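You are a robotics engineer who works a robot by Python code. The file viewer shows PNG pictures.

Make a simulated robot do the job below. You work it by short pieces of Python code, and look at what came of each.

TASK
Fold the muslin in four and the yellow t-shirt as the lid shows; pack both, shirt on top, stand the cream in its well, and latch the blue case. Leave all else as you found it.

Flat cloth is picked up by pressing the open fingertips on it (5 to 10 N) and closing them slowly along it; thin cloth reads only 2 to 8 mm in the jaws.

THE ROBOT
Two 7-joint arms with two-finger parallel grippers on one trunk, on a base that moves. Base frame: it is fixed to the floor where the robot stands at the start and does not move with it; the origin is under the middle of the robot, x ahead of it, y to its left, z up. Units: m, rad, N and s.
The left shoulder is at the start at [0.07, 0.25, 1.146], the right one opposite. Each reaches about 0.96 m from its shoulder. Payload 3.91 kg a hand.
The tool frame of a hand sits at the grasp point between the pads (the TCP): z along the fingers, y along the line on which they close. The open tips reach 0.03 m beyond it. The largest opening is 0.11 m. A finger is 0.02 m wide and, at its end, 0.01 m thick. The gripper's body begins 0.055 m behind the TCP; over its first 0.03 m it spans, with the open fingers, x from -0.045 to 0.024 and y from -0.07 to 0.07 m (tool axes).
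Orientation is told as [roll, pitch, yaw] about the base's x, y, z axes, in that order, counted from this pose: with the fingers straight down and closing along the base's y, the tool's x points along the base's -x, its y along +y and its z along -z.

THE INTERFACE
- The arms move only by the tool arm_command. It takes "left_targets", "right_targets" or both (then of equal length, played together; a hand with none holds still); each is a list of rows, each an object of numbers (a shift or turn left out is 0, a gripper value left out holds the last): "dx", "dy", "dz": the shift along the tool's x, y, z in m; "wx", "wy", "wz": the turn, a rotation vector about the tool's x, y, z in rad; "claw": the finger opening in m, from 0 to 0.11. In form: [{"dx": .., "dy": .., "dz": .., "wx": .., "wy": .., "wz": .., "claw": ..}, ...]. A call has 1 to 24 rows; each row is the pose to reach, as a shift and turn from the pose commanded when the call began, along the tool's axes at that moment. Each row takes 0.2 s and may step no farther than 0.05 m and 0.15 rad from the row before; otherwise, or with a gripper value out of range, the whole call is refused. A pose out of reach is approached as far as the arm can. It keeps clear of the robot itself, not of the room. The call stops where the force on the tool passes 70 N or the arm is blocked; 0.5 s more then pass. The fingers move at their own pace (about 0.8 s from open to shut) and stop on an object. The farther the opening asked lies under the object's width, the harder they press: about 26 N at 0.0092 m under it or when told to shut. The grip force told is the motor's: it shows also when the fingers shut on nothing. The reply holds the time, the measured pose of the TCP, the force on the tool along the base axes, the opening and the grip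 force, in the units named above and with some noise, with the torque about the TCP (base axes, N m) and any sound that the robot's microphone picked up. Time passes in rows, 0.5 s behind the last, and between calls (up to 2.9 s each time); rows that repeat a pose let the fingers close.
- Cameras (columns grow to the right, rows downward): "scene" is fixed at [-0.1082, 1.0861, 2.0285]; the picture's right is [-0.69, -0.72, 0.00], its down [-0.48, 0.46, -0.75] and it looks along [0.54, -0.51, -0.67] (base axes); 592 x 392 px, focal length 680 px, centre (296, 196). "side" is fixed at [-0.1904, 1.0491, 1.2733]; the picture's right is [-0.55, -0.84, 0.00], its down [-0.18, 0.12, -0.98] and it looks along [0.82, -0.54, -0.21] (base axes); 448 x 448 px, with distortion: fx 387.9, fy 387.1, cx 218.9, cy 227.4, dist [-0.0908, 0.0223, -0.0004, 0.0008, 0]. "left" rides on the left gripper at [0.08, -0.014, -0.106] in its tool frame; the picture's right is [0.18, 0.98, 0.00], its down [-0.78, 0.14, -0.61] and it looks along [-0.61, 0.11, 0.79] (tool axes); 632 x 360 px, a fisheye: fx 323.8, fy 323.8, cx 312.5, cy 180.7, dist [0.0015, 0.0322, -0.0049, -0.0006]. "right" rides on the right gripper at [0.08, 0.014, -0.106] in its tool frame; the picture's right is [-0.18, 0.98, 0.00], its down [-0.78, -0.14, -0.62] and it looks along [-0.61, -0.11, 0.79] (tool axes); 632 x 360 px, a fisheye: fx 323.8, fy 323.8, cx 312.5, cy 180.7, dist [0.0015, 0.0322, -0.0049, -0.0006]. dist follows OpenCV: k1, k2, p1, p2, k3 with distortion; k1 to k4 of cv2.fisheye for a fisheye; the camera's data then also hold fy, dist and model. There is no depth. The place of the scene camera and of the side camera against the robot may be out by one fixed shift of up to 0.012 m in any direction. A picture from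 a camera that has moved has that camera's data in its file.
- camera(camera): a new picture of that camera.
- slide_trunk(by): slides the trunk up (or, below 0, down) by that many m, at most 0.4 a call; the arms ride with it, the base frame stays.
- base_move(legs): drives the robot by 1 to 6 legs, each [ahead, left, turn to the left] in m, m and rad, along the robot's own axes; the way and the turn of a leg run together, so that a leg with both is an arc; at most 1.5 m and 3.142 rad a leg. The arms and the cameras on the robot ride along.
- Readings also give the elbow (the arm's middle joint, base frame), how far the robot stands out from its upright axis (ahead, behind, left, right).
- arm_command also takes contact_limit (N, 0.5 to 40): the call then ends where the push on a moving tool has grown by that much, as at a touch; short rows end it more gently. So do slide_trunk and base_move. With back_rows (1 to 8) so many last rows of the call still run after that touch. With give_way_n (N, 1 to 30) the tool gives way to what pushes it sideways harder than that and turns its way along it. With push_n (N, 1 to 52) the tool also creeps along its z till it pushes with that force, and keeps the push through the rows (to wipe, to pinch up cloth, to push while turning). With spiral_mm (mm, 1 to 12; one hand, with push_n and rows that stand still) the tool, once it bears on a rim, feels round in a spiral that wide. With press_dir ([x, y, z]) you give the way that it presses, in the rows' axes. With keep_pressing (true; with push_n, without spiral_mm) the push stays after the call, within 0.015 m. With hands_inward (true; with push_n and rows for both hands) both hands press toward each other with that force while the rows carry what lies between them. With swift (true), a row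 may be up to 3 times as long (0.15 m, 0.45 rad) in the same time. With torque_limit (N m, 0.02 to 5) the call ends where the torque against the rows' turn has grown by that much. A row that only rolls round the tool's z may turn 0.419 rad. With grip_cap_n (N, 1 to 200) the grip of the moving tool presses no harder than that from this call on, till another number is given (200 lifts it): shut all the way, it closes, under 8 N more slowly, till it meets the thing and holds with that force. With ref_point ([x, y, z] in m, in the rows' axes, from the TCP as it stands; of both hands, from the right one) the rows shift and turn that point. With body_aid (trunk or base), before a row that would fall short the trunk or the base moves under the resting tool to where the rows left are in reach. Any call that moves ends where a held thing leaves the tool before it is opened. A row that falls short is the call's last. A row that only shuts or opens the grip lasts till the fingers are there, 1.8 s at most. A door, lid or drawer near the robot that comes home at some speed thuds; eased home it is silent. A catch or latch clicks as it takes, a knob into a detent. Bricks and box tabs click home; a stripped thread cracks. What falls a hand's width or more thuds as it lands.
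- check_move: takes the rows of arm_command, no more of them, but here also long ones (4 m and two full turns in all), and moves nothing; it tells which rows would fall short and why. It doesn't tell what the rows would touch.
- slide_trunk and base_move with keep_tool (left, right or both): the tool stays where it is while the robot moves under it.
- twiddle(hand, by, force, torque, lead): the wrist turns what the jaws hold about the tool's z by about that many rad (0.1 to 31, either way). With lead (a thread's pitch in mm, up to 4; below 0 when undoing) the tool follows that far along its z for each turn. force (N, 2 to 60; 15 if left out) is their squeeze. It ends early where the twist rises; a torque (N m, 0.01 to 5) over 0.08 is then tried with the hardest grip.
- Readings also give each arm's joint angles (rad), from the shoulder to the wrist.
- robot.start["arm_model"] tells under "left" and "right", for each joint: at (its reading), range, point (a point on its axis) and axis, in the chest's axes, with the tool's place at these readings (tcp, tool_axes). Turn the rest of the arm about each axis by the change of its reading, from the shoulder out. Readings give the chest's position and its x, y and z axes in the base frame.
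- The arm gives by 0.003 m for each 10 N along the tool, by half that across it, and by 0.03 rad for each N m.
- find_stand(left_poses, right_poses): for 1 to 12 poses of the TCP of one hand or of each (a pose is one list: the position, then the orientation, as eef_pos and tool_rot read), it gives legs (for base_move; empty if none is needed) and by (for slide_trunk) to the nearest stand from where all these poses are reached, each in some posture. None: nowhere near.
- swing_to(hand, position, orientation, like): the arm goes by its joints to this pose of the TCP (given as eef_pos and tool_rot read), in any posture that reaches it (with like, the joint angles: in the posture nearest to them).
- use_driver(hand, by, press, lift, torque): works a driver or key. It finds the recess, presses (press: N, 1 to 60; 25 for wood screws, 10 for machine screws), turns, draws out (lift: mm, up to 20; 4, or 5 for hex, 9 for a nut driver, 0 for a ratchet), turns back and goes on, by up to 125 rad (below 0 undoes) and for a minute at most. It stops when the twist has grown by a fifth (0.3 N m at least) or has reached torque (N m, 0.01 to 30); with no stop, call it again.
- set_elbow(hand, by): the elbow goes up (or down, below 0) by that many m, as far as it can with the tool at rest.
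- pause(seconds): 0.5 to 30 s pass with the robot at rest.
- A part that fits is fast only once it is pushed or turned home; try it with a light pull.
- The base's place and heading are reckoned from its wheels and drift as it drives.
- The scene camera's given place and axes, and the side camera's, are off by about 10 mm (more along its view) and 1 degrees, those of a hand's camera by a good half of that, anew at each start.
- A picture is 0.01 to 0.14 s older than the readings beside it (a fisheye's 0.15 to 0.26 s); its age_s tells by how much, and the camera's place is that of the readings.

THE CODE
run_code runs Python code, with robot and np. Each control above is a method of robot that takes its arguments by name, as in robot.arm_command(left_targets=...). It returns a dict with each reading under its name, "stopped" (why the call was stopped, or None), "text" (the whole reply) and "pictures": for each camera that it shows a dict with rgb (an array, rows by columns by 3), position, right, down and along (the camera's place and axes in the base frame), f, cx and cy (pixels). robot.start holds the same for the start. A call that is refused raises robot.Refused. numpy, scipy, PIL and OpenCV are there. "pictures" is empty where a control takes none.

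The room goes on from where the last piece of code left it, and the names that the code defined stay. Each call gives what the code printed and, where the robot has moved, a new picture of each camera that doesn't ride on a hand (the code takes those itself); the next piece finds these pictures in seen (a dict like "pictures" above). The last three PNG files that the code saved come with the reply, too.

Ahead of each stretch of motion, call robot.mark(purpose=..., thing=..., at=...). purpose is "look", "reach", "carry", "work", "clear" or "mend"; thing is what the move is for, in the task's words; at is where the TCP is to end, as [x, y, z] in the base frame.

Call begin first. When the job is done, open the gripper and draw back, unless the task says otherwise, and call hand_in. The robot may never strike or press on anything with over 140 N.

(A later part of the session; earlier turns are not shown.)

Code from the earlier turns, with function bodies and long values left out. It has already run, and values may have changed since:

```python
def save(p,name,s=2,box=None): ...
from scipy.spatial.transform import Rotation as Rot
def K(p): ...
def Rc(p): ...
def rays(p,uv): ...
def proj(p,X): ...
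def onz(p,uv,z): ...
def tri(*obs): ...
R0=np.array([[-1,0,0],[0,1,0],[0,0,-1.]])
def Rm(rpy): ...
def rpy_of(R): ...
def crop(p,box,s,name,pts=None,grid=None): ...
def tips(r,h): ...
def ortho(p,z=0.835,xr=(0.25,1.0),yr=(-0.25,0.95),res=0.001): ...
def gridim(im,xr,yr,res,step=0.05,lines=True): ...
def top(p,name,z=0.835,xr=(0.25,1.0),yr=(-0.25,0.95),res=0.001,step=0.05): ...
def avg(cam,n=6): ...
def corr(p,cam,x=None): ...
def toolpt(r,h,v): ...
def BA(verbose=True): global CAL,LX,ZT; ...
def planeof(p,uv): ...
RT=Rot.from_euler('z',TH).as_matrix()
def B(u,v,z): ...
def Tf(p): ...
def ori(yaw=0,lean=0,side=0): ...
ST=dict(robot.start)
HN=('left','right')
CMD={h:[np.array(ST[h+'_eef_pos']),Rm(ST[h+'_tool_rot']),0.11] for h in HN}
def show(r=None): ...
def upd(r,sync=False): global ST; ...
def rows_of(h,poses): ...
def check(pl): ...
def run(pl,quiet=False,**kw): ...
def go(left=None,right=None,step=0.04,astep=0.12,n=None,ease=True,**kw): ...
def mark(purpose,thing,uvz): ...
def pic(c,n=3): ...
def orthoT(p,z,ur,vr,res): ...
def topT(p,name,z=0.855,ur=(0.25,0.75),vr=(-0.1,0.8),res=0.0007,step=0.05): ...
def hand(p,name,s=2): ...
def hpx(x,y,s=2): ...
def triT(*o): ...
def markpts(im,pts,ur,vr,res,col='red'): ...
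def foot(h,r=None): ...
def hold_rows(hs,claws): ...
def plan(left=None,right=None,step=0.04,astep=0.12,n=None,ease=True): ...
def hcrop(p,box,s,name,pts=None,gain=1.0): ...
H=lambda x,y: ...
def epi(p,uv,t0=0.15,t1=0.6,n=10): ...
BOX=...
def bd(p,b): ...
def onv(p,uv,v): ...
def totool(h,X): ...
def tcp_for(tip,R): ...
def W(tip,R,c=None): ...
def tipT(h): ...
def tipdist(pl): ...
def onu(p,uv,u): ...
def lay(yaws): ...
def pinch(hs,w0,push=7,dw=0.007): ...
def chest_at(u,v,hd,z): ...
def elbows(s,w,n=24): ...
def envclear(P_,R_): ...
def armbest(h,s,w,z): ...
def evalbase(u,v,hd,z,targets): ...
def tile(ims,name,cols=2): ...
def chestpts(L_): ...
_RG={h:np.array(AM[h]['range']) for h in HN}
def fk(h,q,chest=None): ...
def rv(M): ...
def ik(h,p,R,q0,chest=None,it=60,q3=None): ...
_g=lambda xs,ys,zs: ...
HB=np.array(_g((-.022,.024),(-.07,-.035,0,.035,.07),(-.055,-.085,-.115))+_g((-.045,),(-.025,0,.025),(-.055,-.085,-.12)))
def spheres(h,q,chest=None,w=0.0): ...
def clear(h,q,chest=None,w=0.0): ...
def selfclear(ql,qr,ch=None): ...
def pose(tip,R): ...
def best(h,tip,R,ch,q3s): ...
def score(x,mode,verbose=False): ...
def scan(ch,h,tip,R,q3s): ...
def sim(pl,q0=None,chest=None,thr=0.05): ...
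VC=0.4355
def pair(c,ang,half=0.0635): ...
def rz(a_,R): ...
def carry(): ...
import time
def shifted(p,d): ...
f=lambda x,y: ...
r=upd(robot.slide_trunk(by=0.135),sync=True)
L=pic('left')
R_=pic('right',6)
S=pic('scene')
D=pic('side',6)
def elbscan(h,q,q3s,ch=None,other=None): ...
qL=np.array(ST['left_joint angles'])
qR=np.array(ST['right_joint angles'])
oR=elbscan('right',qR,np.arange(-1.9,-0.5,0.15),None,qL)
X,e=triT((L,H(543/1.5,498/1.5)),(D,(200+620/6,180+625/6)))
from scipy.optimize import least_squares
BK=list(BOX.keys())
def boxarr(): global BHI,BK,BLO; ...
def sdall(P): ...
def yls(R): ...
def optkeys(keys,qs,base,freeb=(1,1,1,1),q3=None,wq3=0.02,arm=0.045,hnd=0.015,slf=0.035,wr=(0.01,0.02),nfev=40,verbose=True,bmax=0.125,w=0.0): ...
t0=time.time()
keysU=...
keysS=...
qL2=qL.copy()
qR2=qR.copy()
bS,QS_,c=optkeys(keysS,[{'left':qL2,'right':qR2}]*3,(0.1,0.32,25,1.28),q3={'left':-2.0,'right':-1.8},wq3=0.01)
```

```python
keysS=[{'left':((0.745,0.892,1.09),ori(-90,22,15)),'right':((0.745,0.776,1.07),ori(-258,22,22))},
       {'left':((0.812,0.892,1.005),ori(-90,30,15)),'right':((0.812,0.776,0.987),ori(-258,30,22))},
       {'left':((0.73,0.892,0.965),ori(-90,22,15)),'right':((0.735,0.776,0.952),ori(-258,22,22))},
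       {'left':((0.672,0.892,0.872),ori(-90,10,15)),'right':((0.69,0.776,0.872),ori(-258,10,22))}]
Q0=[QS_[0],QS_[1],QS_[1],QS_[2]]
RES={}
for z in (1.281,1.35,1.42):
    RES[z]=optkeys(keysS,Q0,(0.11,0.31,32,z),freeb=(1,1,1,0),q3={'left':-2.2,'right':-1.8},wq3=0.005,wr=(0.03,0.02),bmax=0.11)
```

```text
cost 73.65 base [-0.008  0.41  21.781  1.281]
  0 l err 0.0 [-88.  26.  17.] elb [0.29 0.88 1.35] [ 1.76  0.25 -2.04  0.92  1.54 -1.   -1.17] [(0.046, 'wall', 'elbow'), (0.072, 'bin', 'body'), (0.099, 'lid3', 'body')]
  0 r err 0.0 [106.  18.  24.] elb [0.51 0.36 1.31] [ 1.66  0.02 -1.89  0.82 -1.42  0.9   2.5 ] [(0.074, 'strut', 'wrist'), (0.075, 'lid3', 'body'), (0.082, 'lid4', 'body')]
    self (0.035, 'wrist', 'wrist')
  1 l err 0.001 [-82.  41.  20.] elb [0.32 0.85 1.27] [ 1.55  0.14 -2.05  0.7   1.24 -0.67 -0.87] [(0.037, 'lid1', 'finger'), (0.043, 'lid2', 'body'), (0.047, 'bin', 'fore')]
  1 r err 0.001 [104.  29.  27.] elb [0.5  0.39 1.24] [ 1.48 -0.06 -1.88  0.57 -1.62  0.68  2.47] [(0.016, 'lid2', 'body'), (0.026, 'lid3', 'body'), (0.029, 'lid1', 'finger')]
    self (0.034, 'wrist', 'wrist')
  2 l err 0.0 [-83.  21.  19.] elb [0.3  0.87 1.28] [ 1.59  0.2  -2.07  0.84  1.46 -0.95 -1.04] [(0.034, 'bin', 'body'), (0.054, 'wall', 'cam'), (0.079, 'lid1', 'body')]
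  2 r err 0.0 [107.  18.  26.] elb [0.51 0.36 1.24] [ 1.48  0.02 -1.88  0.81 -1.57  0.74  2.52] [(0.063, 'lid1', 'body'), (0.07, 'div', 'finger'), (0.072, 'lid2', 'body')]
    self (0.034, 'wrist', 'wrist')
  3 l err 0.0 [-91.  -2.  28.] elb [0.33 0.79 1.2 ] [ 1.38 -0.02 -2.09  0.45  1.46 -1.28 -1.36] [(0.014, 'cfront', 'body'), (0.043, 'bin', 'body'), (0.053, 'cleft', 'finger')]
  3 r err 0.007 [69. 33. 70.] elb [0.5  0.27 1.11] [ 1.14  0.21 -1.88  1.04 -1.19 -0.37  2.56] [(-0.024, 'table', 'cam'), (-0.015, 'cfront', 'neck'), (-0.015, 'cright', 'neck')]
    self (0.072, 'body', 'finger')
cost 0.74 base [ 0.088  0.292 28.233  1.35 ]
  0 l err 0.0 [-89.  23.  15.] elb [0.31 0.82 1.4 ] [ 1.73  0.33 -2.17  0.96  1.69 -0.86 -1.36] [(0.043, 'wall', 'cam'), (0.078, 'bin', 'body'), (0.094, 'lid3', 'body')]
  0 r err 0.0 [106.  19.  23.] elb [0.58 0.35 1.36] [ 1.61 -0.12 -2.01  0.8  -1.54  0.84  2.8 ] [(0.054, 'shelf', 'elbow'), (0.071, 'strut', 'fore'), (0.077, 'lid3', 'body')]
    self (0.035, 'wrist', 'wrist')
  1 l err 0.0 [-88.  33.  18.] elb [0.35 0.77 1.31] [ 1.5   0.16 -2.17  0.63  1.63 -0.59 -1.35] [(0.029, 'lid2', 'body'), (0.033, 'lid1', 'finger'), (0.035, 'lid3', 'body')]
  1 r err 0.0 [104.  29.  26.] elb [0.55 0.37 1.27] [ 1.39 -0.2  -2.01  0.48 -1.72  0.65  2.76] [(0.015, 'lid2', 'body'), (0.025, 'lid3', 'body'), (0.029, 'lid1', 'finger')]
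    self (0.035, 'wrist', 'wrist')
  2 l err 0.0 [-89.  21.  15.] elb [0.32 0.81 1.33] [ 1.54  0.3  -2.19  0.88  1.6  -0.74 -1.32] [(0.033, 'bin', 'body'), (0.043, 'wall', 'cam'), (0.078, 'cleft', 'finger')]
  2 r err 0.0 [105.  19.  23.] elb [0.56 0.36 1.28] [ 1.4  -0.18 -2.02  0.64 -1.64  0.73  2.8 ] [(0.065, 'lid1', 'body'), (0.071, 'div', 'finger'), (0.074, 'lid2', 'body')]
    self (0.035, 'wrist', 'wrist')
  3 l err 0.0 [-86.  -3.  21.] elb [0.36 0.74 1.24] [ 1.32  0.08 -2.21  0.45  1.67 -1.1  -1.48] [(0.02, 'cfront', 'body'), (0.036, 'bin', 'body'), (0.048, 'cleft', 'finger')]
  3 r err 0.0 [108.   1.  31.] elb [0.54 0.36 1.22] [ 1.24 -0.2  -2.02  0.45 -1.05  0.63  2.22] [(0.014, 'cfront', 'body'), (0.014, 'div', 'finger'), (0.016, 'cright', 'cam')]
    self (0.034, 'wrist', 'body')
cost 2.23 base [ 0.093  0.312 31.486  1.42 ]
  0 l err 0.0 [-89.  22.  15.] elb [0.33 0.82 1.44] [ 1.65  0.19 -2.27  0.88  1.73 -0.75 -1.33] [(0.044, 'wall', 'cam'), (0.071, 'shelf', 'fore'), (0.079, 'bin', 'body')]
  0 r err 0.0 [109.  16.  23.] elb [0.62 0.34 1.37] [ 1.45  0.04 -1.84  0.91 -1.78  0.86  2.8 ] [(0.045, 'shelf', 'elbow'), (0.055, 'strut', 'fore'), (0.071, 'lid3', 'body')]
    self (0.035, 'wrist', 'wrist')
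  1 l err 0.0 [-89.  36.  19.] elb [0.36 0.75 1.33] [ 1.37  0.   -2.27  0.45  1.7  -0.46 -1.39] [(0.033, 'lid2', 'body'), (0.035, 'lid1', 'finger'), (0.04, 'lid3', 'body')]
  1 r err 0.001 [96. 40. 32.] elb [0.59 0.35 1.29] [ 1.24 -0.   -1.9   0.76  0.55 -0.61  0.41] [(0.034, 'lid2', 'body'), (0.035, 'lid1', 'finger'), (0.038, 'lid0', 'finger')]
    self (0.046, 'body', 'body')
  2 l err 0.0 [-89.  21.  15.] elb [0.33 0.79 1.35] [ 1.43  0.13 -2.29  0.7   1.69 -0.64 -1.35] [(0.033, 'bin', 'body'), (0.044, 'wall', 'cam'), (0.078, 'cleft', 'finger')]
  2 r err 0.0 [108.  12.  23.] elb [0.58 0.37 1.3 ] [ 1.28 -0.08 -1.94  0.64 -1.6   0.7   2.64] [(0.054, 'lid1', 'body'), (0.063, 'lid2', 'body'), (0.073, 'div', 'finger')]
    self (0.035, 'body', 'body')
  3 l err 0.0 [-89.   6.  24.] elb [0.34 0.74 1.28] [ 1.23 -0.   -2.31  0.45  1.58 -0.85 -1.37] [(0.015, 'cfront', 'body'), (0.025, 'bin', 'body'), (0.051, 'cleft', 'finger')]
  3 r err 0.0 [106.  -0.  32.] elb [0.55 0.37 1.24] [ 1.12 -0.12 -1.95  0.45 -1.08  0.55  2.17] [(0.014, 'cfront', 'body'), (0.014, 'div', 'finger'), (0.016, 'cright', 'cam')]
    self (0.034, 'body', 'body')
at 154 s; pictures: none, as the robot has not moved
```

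```python
def stand():
    cp=Tf(np.array(ST['chest position']));ax=RT.T@np.array(ST['chest axes'])[0]
    return np.array([cp[0],cp[1],np.degrees(np.arctan2(ax[1],ax[0])),cp[2]])
print(stand())
def xf(tip,R,bfrom,bto):
    "a pose that the hand has at stand bfrom, as it would be at stand bto"
    a=bto[2]-bfrom[2];c,s=np.cos(np.radians(a)),np.sin(np.radians(a));d=np.array(tip[:2])-bfrom[:2]
    return (bto[0]+c*d[0]-s*d[1],bto[1]+s*d[0]+c*d[1],tip[2]+bto[3]-bfrom[3]),rz(a,R)
def planfrom(cmd,**kw):
    old={h:list(CMD[h]) for h in HN}
    try:
        for h in cmd: CMD[h]=list(cmd[h])
        return plan(**kw)
    finally:
        for h in HN: CMD[h]=old[h]
def leg(b0,b1):
    th=np.radians(b1[2]-b0[2]);a=np.radians(b0[2]);d=np.array(b1[:2])-b0[:2];d=np.array([[np.cos(a),np.sin(a)],[-np.sin(a),np.cos(a)]])@d
    V=np.eye(2) if abs(th)<1e-6 else np.array([[np.sin(th),np.cos(th)-1],[1-np.cos(th),np.sin(th)]])/th
    return [float(x) for x in np.r_[np.linalg.solve(V,d),th]]
def simdrive(Q,b0,b1):
    worst={}
    for f in np.linspace(0,1,12):
        ch=chest_at(*(np.array(b0)*(1-f)+np.array(b1)*f))
        for h in HN:
            for k,v in clear(h,Q[h],ch).items(): worst[h[0]+k]=min(worst.get(h[0]+k,(9,'')),v)
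    print('drive',{k:(round(v[0],3),v[1]) for k,v in worst.items() if v[0]<0.08})
BOX['towel']=([0.80,0.05,0.98],[0.9,0.5,1.29]);boxarr()
b0=stand();b1=b0+[0,0,0,0.07];b2=np.array([0.092,0.295,28.3,b1[3]])
cmd1={h:(CMD[h][0]+[0,0,0.07],CMD[h][1],0) for h in HN}
pre={'left':((0.70,0.868,1.095),ori(-90,22,15)),'right':((0.70,0.753,1.076),ori(-246,19,24))}
pre1={h:xf(*pre[h],b2,b1) for h in HN};print({h:(np.round(pre1[h][0],3),yls(pre1[h][1])) for h in HN})
def carry2(pre1,zl=1.13):
    L_=[];R_=[];cE=(np.array(pre1['left'][0])+pre1['right'][0])/2;c0=np.array([0.493,0.436,1.135]);aE=90-(b2[2]-b1[2])
    for f,g in((0.25,0.3),(0.5,0.58),(0.75,0.82),(1,1)):
        l,r=pair(c0+(cE-c0)*g,180+(aE-180)*f,0.058);l[2]+=0.0095;r[2]-=0.0095
        yl=yls(pre1['left'][1]);yr=yls(pre1['right'][1]);yr[0]-=360*(yr[0]>0)
        a=np.array([0,5,0])*(1-f)+yl*f;b=np.array([-173,-3,0])*(1-f)+yr*f
        L_.append(W(l,ori(*a),0));R_.append(W(r,ori(*b),0))
    return L_,R_
L_,R_w=carry2(pre1)
pA=planfrom(cmd1,left=L_,right=R_w,step=0.03);print(len(pA['left']),tipdist(pA))
QA=sim(pA,{'left':qL,'right':qR},chest_at(*b1),0.07)
simdrive(QA,b1,b2)
cmd2={h:(*fk(h,QA[h],chest_at(*b2))[:2],0) for h in HN}
def layway():
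    L_=[W((0.745,0.892,1.085),ori(-90,22,15),0),W((0.755,0.892,1.015),ori(-90,25,16),0),W((0.812,0.892,1.003),ori(-90,32,18),0),W((0.775,0.892,0.985),ori(-90,27,16),0),W((0.73,0.892,0.96),ori(-90,21,15),0),W((0.69,0.892,0.915),ori(-88,8,18),0),W((0.672,0.892,0.872),ori(-86,0,21),0)]
    R_=[W((0.745,0.777,1.066),ori(-246,19,24),0),W((0.755,0.777,0.997),ori(-246,22,25),0),W((0.812,0.777,0.985),ori(-247,30,27),0),W((0.778,0.777,0.968),ori(-247,25,25),0),W((0.737,0.777,0.945),ori(-247,19,24),0),W((0.703,0.777,0.907),ori(-248,8,28),0),W((0.69,0.777,0.872),ori(-250,1,31),0)]
    return L_,R_
L_,R_w=layway()
pB=planfrom(cmd2,left=L_,right=R_w,step=0.025)
QB=sim(pB,QA,chest_at(*b2),0.05)
```

```text
[-0.0354  0.2799  0.6039  1.2812]
{'left': (array([0.769, 0.505, 1.095]), array([-118.,   26.,    3.])), 'right': (array([0.716, 0.403, 1.076]), array([86., 28., 12.]))}
20 [0.117 0.117 0.117 0.118 0.118 0.118 0.117 0.118 0.118 0.118 0.116 0.116
 0.117 0.117 0.118 0.118 0.118 0.118 0.117 0.118]
left elbow [0.39 0.7  1.41] q [ 1.77  0.46 -2.11  1.24  1.5  -0.92 -1.2 ] err 0.0 lim {} {'shelf': (0.062, 'fore'), 'towel': (0.002, 'body')}
right elbow [0.42 0.08 1.42] q [ 1.77 -0.07 -2.19  1.13 -1.54  0.73  2.96] err 0.0002 lim {7: 0.04} {'shelf': (0.049, 'fore'), 'towel': (0.058, 'body')}
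  self (0.025, 'wrist', 'wrist')
drive {'lbin': (0.052, 'body'), 'lwall': (0.066, 'cam'), 'lshelf': (0.062, 'elbow'), 'lbracket': (0.079, 'fore'), 'lstrut': (0.04, 'wrist'), 'llid4': (0.079, 'body'), 'ltowel': (0.002, 'body'), 'rshelf': (-0.007, 'elbow'), 'rtowel': (0.041, 'body')}
left elbow [0.35 0.77 1.26] q [ 1.35  0.15 -2.18  0.61  1.57 -1.05 -1.37] err 0.0002 lim {} {'bin': (0.023, 'body'), 'wall': (0.043, 'cam'), 'cfront': (0.017, 'body'), 'cleft': (0.048, 'finger'), 'lid1': (0.037, 'finger'), 'lid2': (0.029, 'body'), 'lid3': (0.036, 'body')}
right elbow [0.55 0.35 1.21] q [ 1.22 -0.17 -1.9   0.5  -1.23  0.64  2.25] err 0.0001 lim {} {'shelf': (0.007, 'elbow'), 'cfront': (0.015, 'body'), 'cright': (0.015, 'cam'), 'div': (0.015, 'finger'), 'lid0': (0.039, 'finger'), 'lid1': (0.033, 'finger'), 'lid2': (0.021, 'body'), 'lid3': (0.03, 'body')}
  self (0.033, 'body', 'body')
at 154 s; pictures: none, as the robot has not moved
```

```python
Qg=RES[1.35][1]
keysS=[{'left':((0.745,0.892,1.09),ori(-90,22,15)),'right':((0.745,0.776,1.07),ori(-248,22,22))},
       {'left':((0.812,0.892,1.005),ori(-90,30,15)),'right':((0.812,0.776,0.987),ori(-248,30,22))},
       {'left':((0.73,0.892,0.965),ori(-90,22,15)),'right':((0.735,0.776,0.952),ori(-248,22,22))},
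       {'left':((0.672,0.892,0.872),ori(-90,10,15)),'right':((0.69,0.776,0.872),ori(-250,10,22))}]
for z in (1.281,1.315):
    RES[z]=optkeys(keysS,Qg,(0.10,0.295,28,z),freeb=(1,1,1,0),q3={'left':-2.15,'right':-1.9},wq3=0.01,wr=(0.03,0.02),bmax=0.11)
b1=b0.copy();b2=np.array([0.095,0.285,28.0,b1[3]])
pre={'left':((0.645,0.84,1.095),ori(-90,22,15)),'right':((0.645,0.725,1.076),ori(-238,19,24))}
pre1={h:xf(*pre[h],b2,b1) for h in HN};print({h:(np.round(pre1[h][0],3),yls(pre1[h][1])) for h in HN})
def carry2(pre1):
    L_=[];R_=[];cE=(np.array(pre1['left'][0])+pre1['right'][0])/2;c0=np.array([0.493,0.436,1.065]);aE=90-(b2[2]-b1[2])
    for f,g in((0.25,0.3),(0.5,0.58),(0.75,0.82),(1,1)):
        l,r=pair(c0+(cE-c0)*g,180+(aE-180)*f,0.058);l[2]+=0.0095;r[2]-=0.0095
        yl=yls(pre1['left'][1]);yr=yls(pre1['right'][1]);yr[0]-=360*(yr[0]>0)
        a=np.array([0,5,0])*(1-f)+yl*f;b=np.array([-173,-3,0])*(1-f)+yr*f+np.array([0,0,5])*np.sin(np.pi*f)
        L_.append(W(l,ori(*a),0));R_.append(W(r,ori(*b),0))
    return L_,R_
L_,R_w=carry2(pre1)
pA=plan(left=L_,right=R_w,step=0.03);print(len(pA['left']),tipdist(pA))
QA=sim(pA,None,None,0.07)
simdrive(QA,b1,b2)
cmd2={h:(*fk(h,QA[h],chest_at(*b2))[:2],0) for h in HN}
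L_,R_w=layway()
pB=planfrom(cmd2,left=L_,right=R_w,step=0.025)
QB=sim(pB,QA,chest_at(*b2),0.05)
```

```text
cost 0.47 base [ 0.11   0.229 33.587  1.281]
  0 l err 0.0 [-90.  22.  14.] elb [0.31 0.75 1.35] [ 1.77  0.23 -2.16  0.72  1.91 -0.96 -1.69] [(0.041, 'wall', 'cam'), (0.08, 'bin', 'body'), (0.092, 'lid3', 'body')]
  0 r err 0.0 [112.  22.  22.] elb [0.59 0.34 1.31] [ 1.65 -0.14 -1.89  0.73 -1.63  0.99  2.74] [(0.084, 'lid3', 'body'), (0.084, 'strut', 'fore'), (0.09, 'lid4', 'body')]
    self (0.035, 'wrist', 'wrist')
  1 l err 0.0 [-89.  35.  17.] elb [0.35 0.71 1.26] [ 1.55  0.09 -2.16  0.45  1.96 -0.64 -1.77] [(0.032, 'lid2', 'body'), (0.034, 'lid1', 'finger'), (0.039, 'lid3', 'body')]
  1 r err 0.0 [113.  30.  25.] elb [0.57 0.35 1.24] [ 1.46 -0.2  -1.9   0.46 -1.82  0.8   2.66] [(0.019, 'lid2', 'body'), (0.028, 'lid3', 'body'), (0.03, 'lid1', 'finger')]
    self (0.035, 'body', 'body')
  2 l err 0.0 [-90.  21.  14.] elb [0.31 0.75 1.28] [ 1.6   0.24 -2.17  0.73  1.83 -0.82 -1.64] [(0.034, 'bin', 'body'), (0.041, 'wall', 'cam'), (0.078, 'cleft', 'finger')]
  2 r err 0.0 [113.  21.  22.] elb [0.58 0.34 1.23] [ 1.46 -0.18 -1.9   0.64 -1.76  0.88  2.75] [(0.07, 'div', 'finger'), (0.071, 'lid1', 'body'), (0.075, 'cfront', 'body')]
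    self (0.035, 'wrist', 'wrist')
  3 l err 0.0 [-88.  -0.  20.] elb [0.35 0.7  1.21] [ 1.42  0.08 -2.18  0.45  1.71 -1.11 -1.66] [(0.019, 'cfront', 'body'), (0.028, 'bin', 'body'), (0.048, 'cleft', 'finger')]
  3 r err 0.0 [111.   3.  30.] elb [0.58 0.33 1.19] [ 1.34 -0.15 -1.89  0.58 -1.35  0.7   2.47] [(0.014, 'cfront', 'body'), (0.015, 'div', 'finger'), (0.017, 'cright', 'cam')]
    self (0.034, 'wrist', 'body')
cost 0.48 base [ 0.11   0.238 33.14   1.315]
  0 l err 0.0 [-90.  22.  14.] elb [0.31 0.76 1.37] [ 1.73  0.24 -2.16  0.77  1.86 -0.91 -1.63] [(0.041, 'wall', 'cam'), (0.08, 'bin', 'body'), (0.092, 'lid3', 'body')]
  0 r err 0.0 [112.  22.  22.] elb [0.6  0.34 1.33] [ 1.61 -0.12 -1.9   0.76 -1.68  0.95  2.77] [(0.08, 'strut', 'fore'), (0.084, 'lid3', 'body'), (0.086, 'shelf', 'elbow')]
    self (0.035, 'wrist', 'wrist')
  1 l err 0.0 [-90.  35.  17.] elb [0.35 0.72 1.28] [ 1.5   0.09 -2.16  0.45  1.91 -0.61 -1.73] [(0.032, 'lid2', 'body'), (0.034, 'lid1', 'finger'), (0.038, 'lid3', 'body')]
  1 r err 0.0 [113.  30.  25.] elb [0.57 0.36 1.25] [ 1.42 -0.2  -1.9   0.46 -1.85  0.76  2.67] [(0.019, 'lid2', 'body'), (0.028, 'lid3', 'body'), (0.03, 'lid1', 'finger')]
    self (0.035, 'body', 'body')
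  2 l err 0.0 [-90.  21.  14.] elb [0.32 0.76 1.3 ] [ 1.55  0.23 -2.17  0.73  1.79 -0.78 -1.6 ] [(0.034, 'bin', 'body'), (0.041, 'wall', 'cam'), (0.078, 'cleft', 'finger')]
  2 r err 0.0 [113.  21.  22.] elb [0.57 0.35 1.25] [ 1.41 -0.18 -1.9   0.63 -1.79  0.84  2.75] [(0.07, 'div', 'finger'), (0.071, 'lid1', 'body'), (0.075, 'cfront', 'body')]
    self (0.035, 'wrist', 'wrist')
  3 l err 0.0 [-87.   1.  21.] elb [0.35 0.71 1.23] [ 1.37  0.08 -2.18  0.45  1.68 -1.06 -1.6 ] [(0.017, 'cfront', 'body'), (0.027, 'bin', 'body'), (0.048, 'cleft', 'finger')]
  3 r err 0.0 [111.   3.  31.] elb [0.57 0.34 1.2 ] [ 1.28 -0.16 -1.9   0.53 -1.33  0.66  2.41] [(0.014, 'cfront', 'body'), (0.014, 'div', 'finger'), (0.017, 'cright', 'cam')]
    self (0.034, 'wrist', 'body')
{'left': (array([0.708, 0.52 , 1.095]), array([-117.,   26.,    3.])), 'right': (array([0.655, 0.417, 1.076]), array([95., 28., 13.]))}
20 [0.117 0.117 0.117 0.118 0.118 0.118 0.117 0.118 0.119 0.118 0.116 0.116
 0.117 0.117 0.118 0.118 0.118 0.118 0.118 0.118]
left elbow [0.35 0.75 1.39] q [ 1.93  0.61 -2.1   1.52  1.48 -1.03 -1.09] err 0.0002 lim {} {'towel': (0.063, 'body')}
right elbow [0.41 0.06 1.41] q [ 1.93 -0.03 -2.13  1.37 -1.57  0.79  2.98] err 0.0002 lim {7: 0.03} {}
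  self (0.034, 'body', 'body')
drive {'lbin': (0.055, 'finger'), 'lwall': (0.055, 'elbow'), 'ltowel': (0.063, 'body'), 'rshelf': (-0.003, 'elbow')}
left elbow [0.34 0.79 1.24] q [ 1.5   0.25 -2.18  0.81  1.57 -1.11 -1.32] err 0.0001 lim {} {'bin': (0.023, 'body'), 'wall': (0.043, 'cam'), 'cfront': (0.017, 'body'), 'cleft': (0.048, 'finger'), 'lid1': (0.038, 'finger'), 'lid2': (0.03, 'body'), 'lid3': (0.037, 'body')}
right elbow [0.58 0.33 1.19] q [ 1.35 -0.12 -1.92  0.68 -1.27  0.68  2.42] err 0.0001 lim {7: 0.1} {'shelf': (0.01, 'elbow'), 'cfront': (0.015, 'body'), 'cright': (0.015, 'cam'), 'div': (0.015, 'finger'), 'lid0': (0.039, 'finger'), 'lid1': (0.035, 'finger'), 'lid2': (0.022, 'body'), 'lid3': (0.031, 'body')}
  self (0.033, 'body', 'body')
at 154 s; pictures: none, as the robot has not moved
```

```python
b1=b0.copy();b2=np.array([0.10,0.255,31.0,b1[3]])
pre={'left':((0.635,0.83,1.095),ori(-90,22,15)),'right':((0.635,0.715,1.076),ori(-238,19,24))}
pre1={h:xf(*pre[h],b2,b1) for h in HN};print({h:(np.round(pre1[h][0],3),yls(pre1[h][1])) for h in HN})
L_,R_w=carry2(pre1)
pA=plan(left=L_,right=R_w,step=0.03);print(len(pA['left']))
for k in (-1.6,-1.45,-1.3):
    print('q3',k,Tf(fk('right',oR[k])[2][3]).round(3))
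    QA=sim(pA,{'left':qL,'right':oR[k]},None,0.07)
    simdrive(QA,b1,b2)
    cmd2={h:(*fk(h,QA[h],chest_at(*b2))[:2],0) for h in HN}
    L_,R_w=layway()
    pB=planfrom(cmd2,left=L_,right=R_w,step=0.025)
    QB=sim(pB,QA,chest_at(*b2),0.03)
print(leg(b1,b2))
```

```text
{'left': (array([0.717, 0.505, 1.095]), array([-120.,   27.,    2.])), 'right': (array([0.659, 0.406, 1.076]), array([92., 29., 11.]))}
20
q3 -1.6 [0.429 0.09  1.286]
left elbow [0.35 0.74 1.39] q [ 1.92  0.58 -2.09  1.5   1.47 -1.01 -1.13] err 0.0002 lim {} {'towel': (0.057, 'body')}
right elbow [0.43 0.01 1.28] q [ 1.57  0.1  -1.61  1.38 -2.02  1.22  2.92] err 0.0002 lim {7: 0.08} {}
  self (0.034, 'body', 'body')
drive {'lbin': (0.056, 'finger'), 'ltowel': (0.056, 'body')}
left elbow [0.34 0.75 1.23] q [ 1.45  0.17 -2.15  0.64  1.6  -1.12 -1.46] err 0.0 lim {} {'bin': (0.023, 'body'), 'cfront': (0.017, 'body'), 'lid2': (0.026, 'body')}
right elbow [0.57 0.32 1.14] q [ 1.2  -0.12 -1.45  0.61 -1.75  0.85  2.43] err 0.0001 lim {} {'cfront': (0.015, 'body'), 'cright': (0.015, 'cam'), 'div': (0.015, 'finger'), 'lid2': (0.018, 'body'), 'lid3': (0.028, 'body')}
  self (0.033, 'body', 'body')
q3 -1.45 [0.427 0.092 1.25 ]
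left elbow [0.35 0.74 1.39] q [ 1.92  0.58 -2.09  1.5   1.47 -1.01 -1.13] err 0.0002 lim {} {'towel': (0.057, 'body')}
right elbow [0.43 0.02 1.22] q [ 1.4   0.09 -1.38  1.38 -2.2   1.38  2.83] err 0.0002 lim {} {}
  self (0.034, 'body', 'body')
drive {'lbin': (0.056, 'finger'), 'ltowel': (0.056, 'body')}
left elbow [0.34 0.75 1.23] q [ 1.45  0.17 -2.15  0.64  1.6  -1.12 -1.46] err 0.0 lim {} {'bin': (0.023, 'body'), 'cfront': (0.017, 'body'), 'lid2': (0.026, 'body')}
right elbow [0.56 0.32 1.12] q [ 1.13 -0.14 -1.22  0.61 -1.96  0.92  2.4 ] err 0.0001 lim {} {'cfront': (0.015, 'body'), 'cright': (0.015, 'cam'), 'div': (0.015, 'finger'), 'lid2': (0.018, 'body'), 'lid3': (0.028, 'body')}
  self (0.033, 'body', 'body')
q3 -1.3 [0.422 0.099 1.214]
left elbow [0.35 0.74 1.39] q [ 1.92  0.58 -2.09  1.5   1.47 -1.01 -1.13] err 0.0002 lim {} {'towel': (0.057, 'body')}
right elbow [0.41 0.04 1.16] q [ 1.25  0.04 -1.16  1.38 -2.38  1.51  2.71] err 0.0002 lim {} {}
  self (0.034, 'body', 'body')
drive {'lbin': (0.056, 'finger'), 'ltowel': (0.056, 'body')}
left elbow [0.34 0.75 1.23] q [ 1.45  0.17 -2.15  0.64  1.6  -1.12 -1.46] err 0.0 lim {} {'bin': (0.023, 'body'), 'cfront': (0.017, 'body'), 'lid2': (0.026, 'body')}
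right elbow [0.54 0.33 1.1 ] q [ 1.07 -0.17 -1.    0.61 -2.17  0.99  2.35] err 0.0001 lim {} {'cfront': (0.015, 'body'), 'cright': (0.015, 'cam'), 'div': (0.015, 'finger'), 'lid2': (0.018, 'body'), 'lid3': (0.028, 'body')}
  self (0.033, 'body', 'body')
[0.12500261613371513, -0.06156178908414589, 0.5305117716258476]
at 154 s; pictures: none, as the robot has not moved
```

```python
mark('carry','muslin',(0.68,0.455,1.11))
r=upd(robot.set_elbow(hand='right',by=-0.11)); show(r)
L_,R_w=carry2(pre1)
pA=plan(left=L_,right=R_w,step=0.03)
QA=sim(pA,None,None,0.07); check(pA)
```

```text
t 154.8 stopped None
  left uvz [0.4326 0.4356 1.105 ] rpyT [-0.1 -4.7  0.3] w 0.0018 g 25.1 F [0.3, 0.2, 0.1] elb [0.314 0.77  1.42 ] q [2.05, 0.68, -2.07, 2.17, 1.69, -1.2, 1.38]
  right uvz [0.5522 0.4363 1.0862] rpyT [   0.    -2.9 -173.1] w 0.0032 g 17.8 F [-0.5, -0.4, -0.6] elb [0.426 0.09  1.244] q [1.47, -0.1, -1.43, 1.17, -1.68, 1.69, 1.15]
left elbow [0.35 0.74 1.39] q [ 1.92  0.58 -2.09  1.5   1.47 -1.01 -1.13] err 0.0002 lim {} {'towel': (0.057, 'body')}
right elbow [0.43 0.02 1.21] q [ 1.38  0.08 -1.34  1.38 -2.23  1.4   2.81] err 0.0002 lim {} {}
  self (0.034, 'body', 'body')
check: every row is in reach
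at 155 s; pictures: scene, side
```

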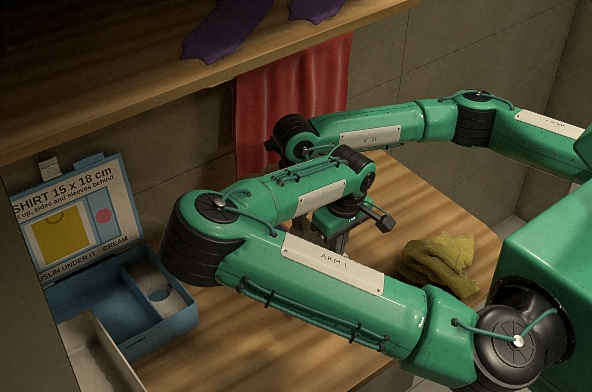

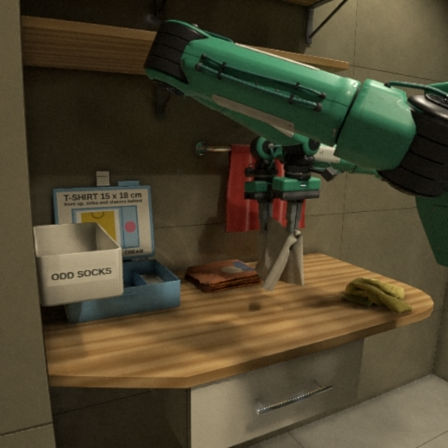

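```python
mark('carry','muslin',(0.68,0.455,1.11))
r=run(pA)
for h in HN: print(h,tipT(h))
L=pic('left');R_=pic('right');S=pic('scene');D=pic('side',6)
tile([hand(L,None,1.5),hand(R_,None,1.5)],'h.png',1)
crop(D,(130,130,330,320),5,'d.png')
Q={h:np.array(ST[h+'_joint angles']) for h in HN}
simdrive(Q,stand(),b2); print(stand(),leg(stand(),b2))
print([l for l in r['text'].split('\n') if l.startswith(('robot x','stands'))])
```

```text
| left joints allow a turn about the tool's z of: [1.745, -4.189] / right joints allow a turn about the tool's z of: [0.524, -2.443]
t 159.4 stopped None
  left uvz [0.7031 0.5013 1.1236] rpyT [  22.9   14.7 -117.4] w 0.0018 g 25.9 F [-4.9, -3.4, 0.7] elb [0.349 0.74  1.39 ] q [1.92, 0.59, -2.07, 1.52, 1.47, -1.02, -1.12]
  right uvz [0.6445 0.4013 1.1022] rpyT [-30.   -9.8  94.5] w 0.0032 g 18.4 F [4.1, 3.9, -0.8] elb [0.425 0.02  1.207] q [1.38, 0.08, -1.34, 1.4, -2.24, 1.41, 2.82]
left [0.7167 0.5022 1.0969]
right [0.6592 0.4069 1.0766]
drive {'lbin': (0.061, 'finger'), 'ltowel': (0.061, 'body')}
[-0.0351  0.2789  0.6096  1.2803] [0.12496645148130615, -0.06053639220297633, 0.5304122690460835]
['robot x, y, heading: [-0.01, 0.2812, -0.097]', 'stands out: [0.78, 0.29, 0.54, 0.34]']
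at 160 s; pictures: scene, side, h.png, d.png
```

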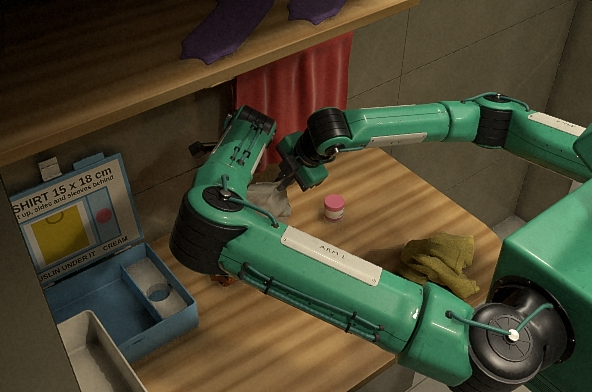

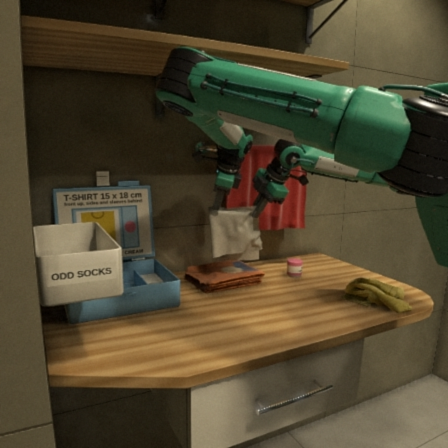

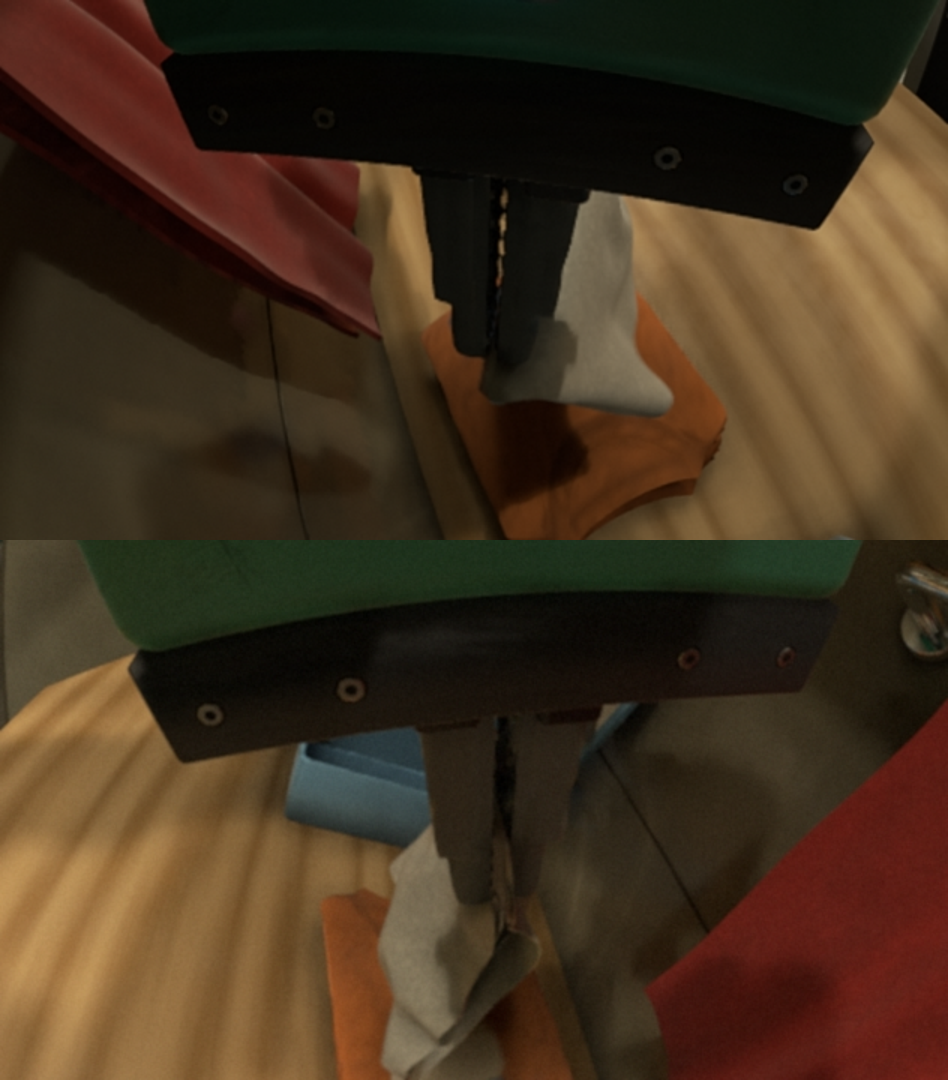

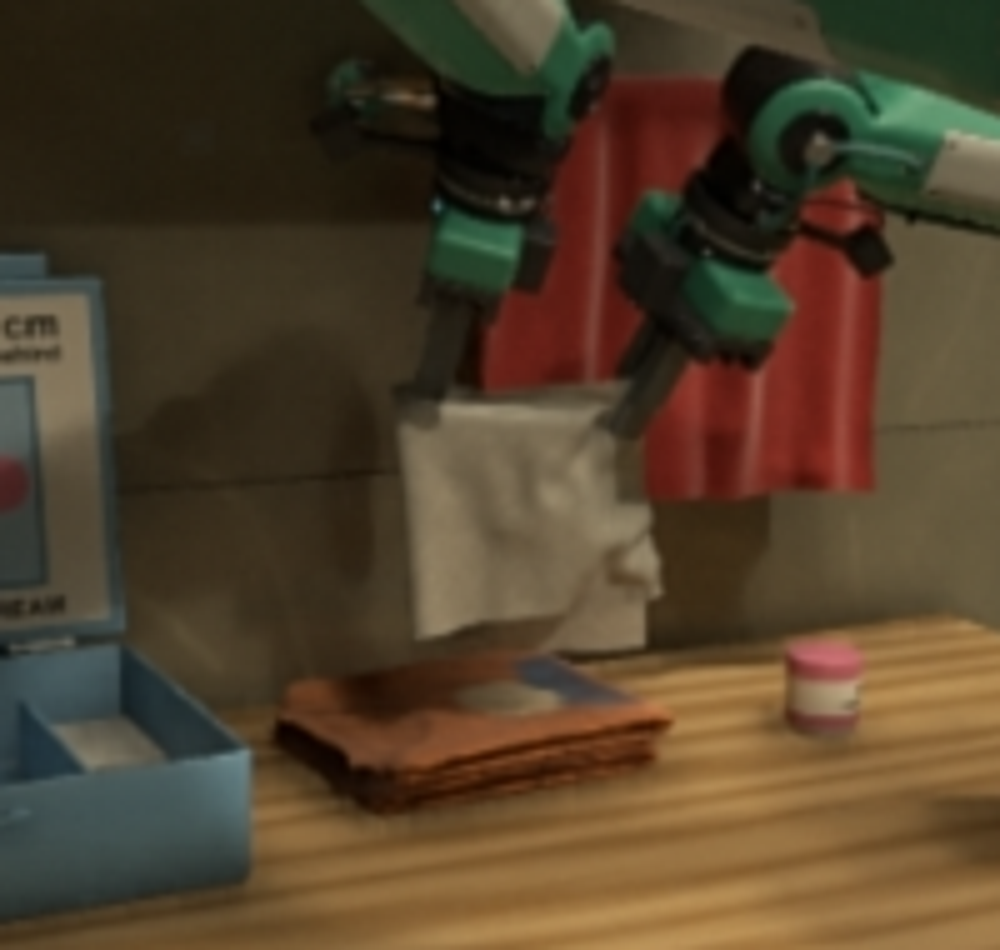

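```python
R_=pic('right',8);S=pic('scene',8);D=pic('side',10)
hcrop(R_,(230,180,400,360),6,'h.png',gain=1.8)
crop(D,(200,195,275,270),13,'d.png')
crop(S,(235,160,310,235),13,'s.png')
```

```text
at 160 s; pictures: h.png, d.png, s.png
```

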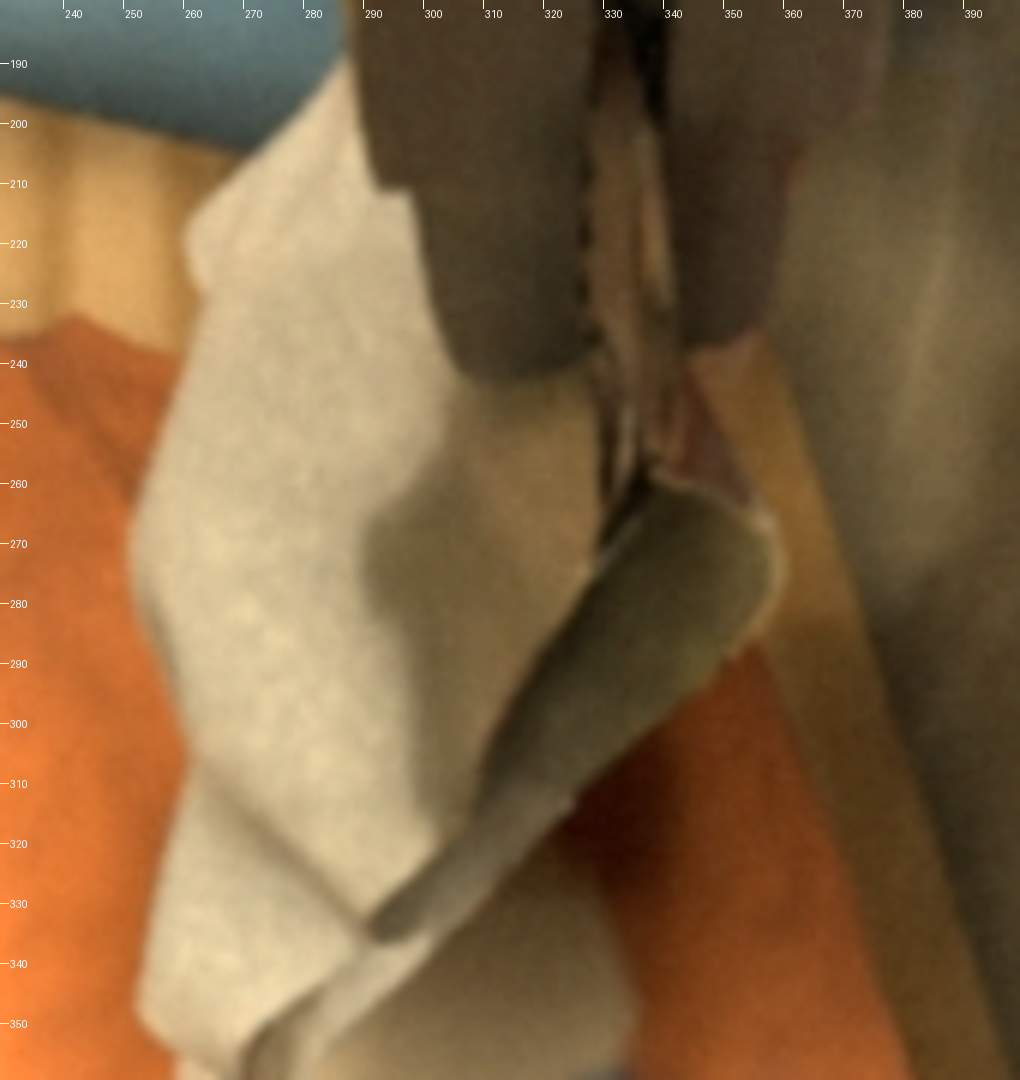

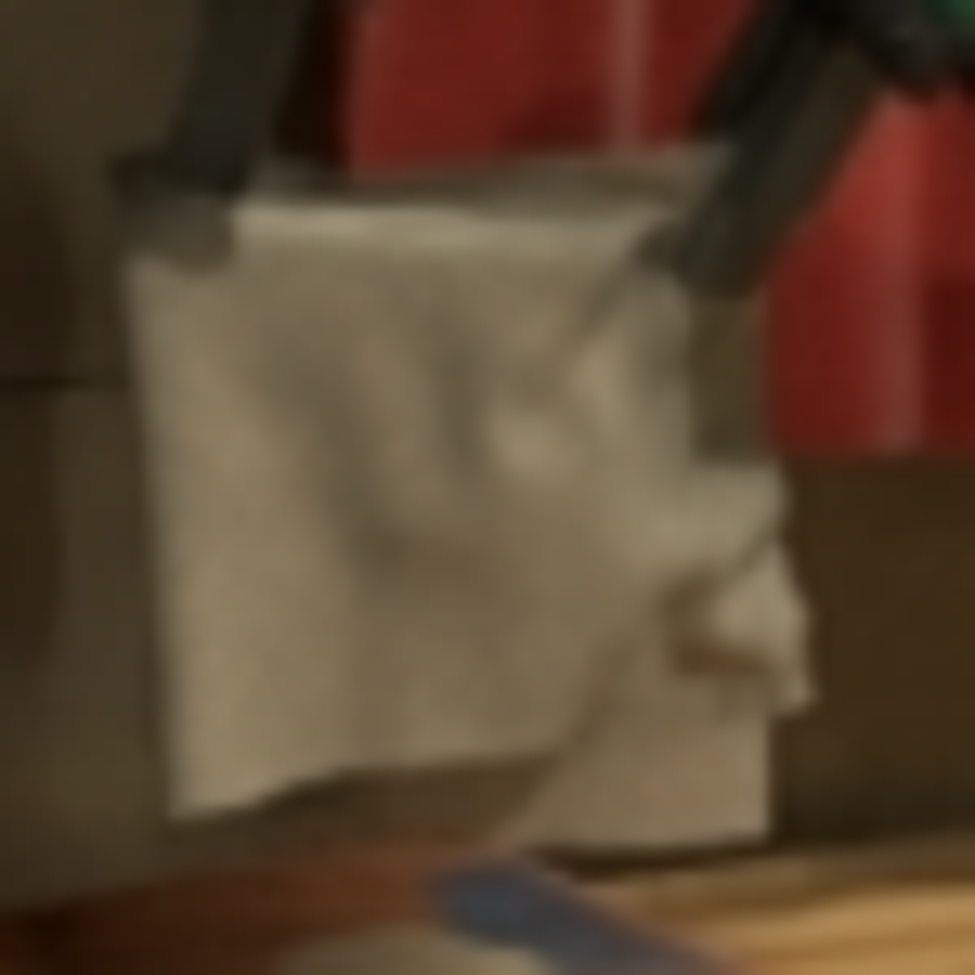

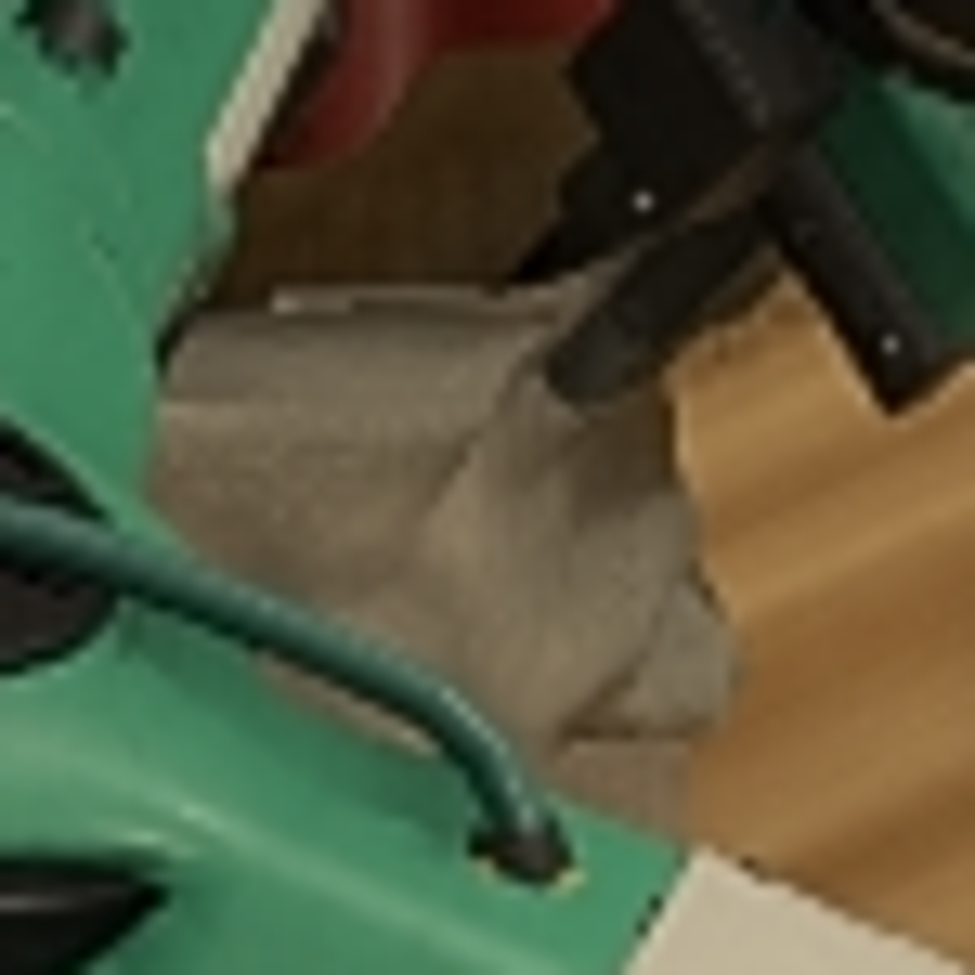

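```python
mark('carry','muslin',(0.63,0.77,1.11))
l=tipT('left');rr=tipT('right');d=(l-rr);d[2]=0;d/=np.linalg.norm(d)
r=go(left=[W(l-0.002*d,CMD['left'][1],0)],right=[W(rr+0.007*d,CMD['right'][1],0)],n=1)
lg=leg(stand(),b2);print(lg)
r=upd(robot.base_move(legs=[lg]),sync=True);print(r['text'][:600]);show(r);print(stand())
for h in HN: print(h,tipT(h))
L=pic('left');R_=pic('right');S=pic('scene');D=pic('side',6)
tile([hand(L,None,1.5),hand(R_,None,1.5)],'h.png',1)
```

```text
| left joints allow a turn about the tool's z of: [1.745, -4.189] / right joints allow a turn about the tool's z of: [0.524, -2.269]
t 161.3 stopped None
  left uvz [0.7013 0.4985 1.1251] rpyT [  23.1   15.  -116.9] w 0.0018 g 25.6 F [-0.6, 0.3, 0.3] elb [0.348 0.737 1.395] q [1.94, 0.58, -2.09, 1.53, 1.46, -1.01, -1.1]
  right uvz [0.6477 0.4071 1.1031] rpyT [-29.9  -9.7  94.7] w 0.0032 g 18.1 F [-0.3, -0.2, -0.7] elb [0.426 0.026 1.209] q [1.38, 0.06, -1.34, 1.37, -2.24, 1.4, 2.81]
[0.12503283751389815, -0.06075268323038972, 0.5304122690460835]
time: 163.9
left_eef_pos: [0.7096, 0.7452, 1.126]
left_tool_rot: [0.403, 0.262, -1.621]
left_ft_force: [-0.7, -0.1, 0.2]
left_moment: [-0.05, -0.09, -0.03]
left_width: 0.0018
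left_grip_force: 25.3
left_joint angles: [1.939, 0.581, -2.089, 1.531, 1.464, -1.014, -1.101]
left_elbow: [0.29, 0.819, 1.3949]
right_eef_pos: [0.6978, 0.6401, 1.1038]
right_tool_rot: [-0.522, -0.169, 2.074]
right_ft_force: [-0.2, -0.2, -0.2]
right_moment: [0.04, -0.03, -0.02]
right_width: 0.0032
right_grip_force: 17.8
right_joint angles: [1.379, 0.065, -1.337, 1.375, -2.238, 1.403, 2.81]
right_elbow: [0.6509, 0.202, 1.20
t 163.9 stopped None
  left uvz [0.6235 0.8186 1.126 ] rpyT [ 23.1  15.  -86.6] w 0.0018 g 25.3 F [-0.7, -0.1, 0.2] elb [0.198 0.846 1.395] q [1.94, 0.58, -2.09, 1.53, 1.46, -1.01, -1.1]
  right uvz [0.6233 0.7128 1.1038] rpyT [-29.9  -9.7 125.1] w 0.0032 g 17.8 F [-0.2, -0.2, -0.2] elb [0.625 0.272 1.209] q [1.38, 0.06, -1.34, 1.38, -2.24, 1.4, 2.81]
[ 0.0991  0.2568 30.9864  1.281 ]
left [0.6348 0.8264 1.0993]
right [0.633  0.725  1.0782]
at 165 s; pictures: scene, side, h.png
```

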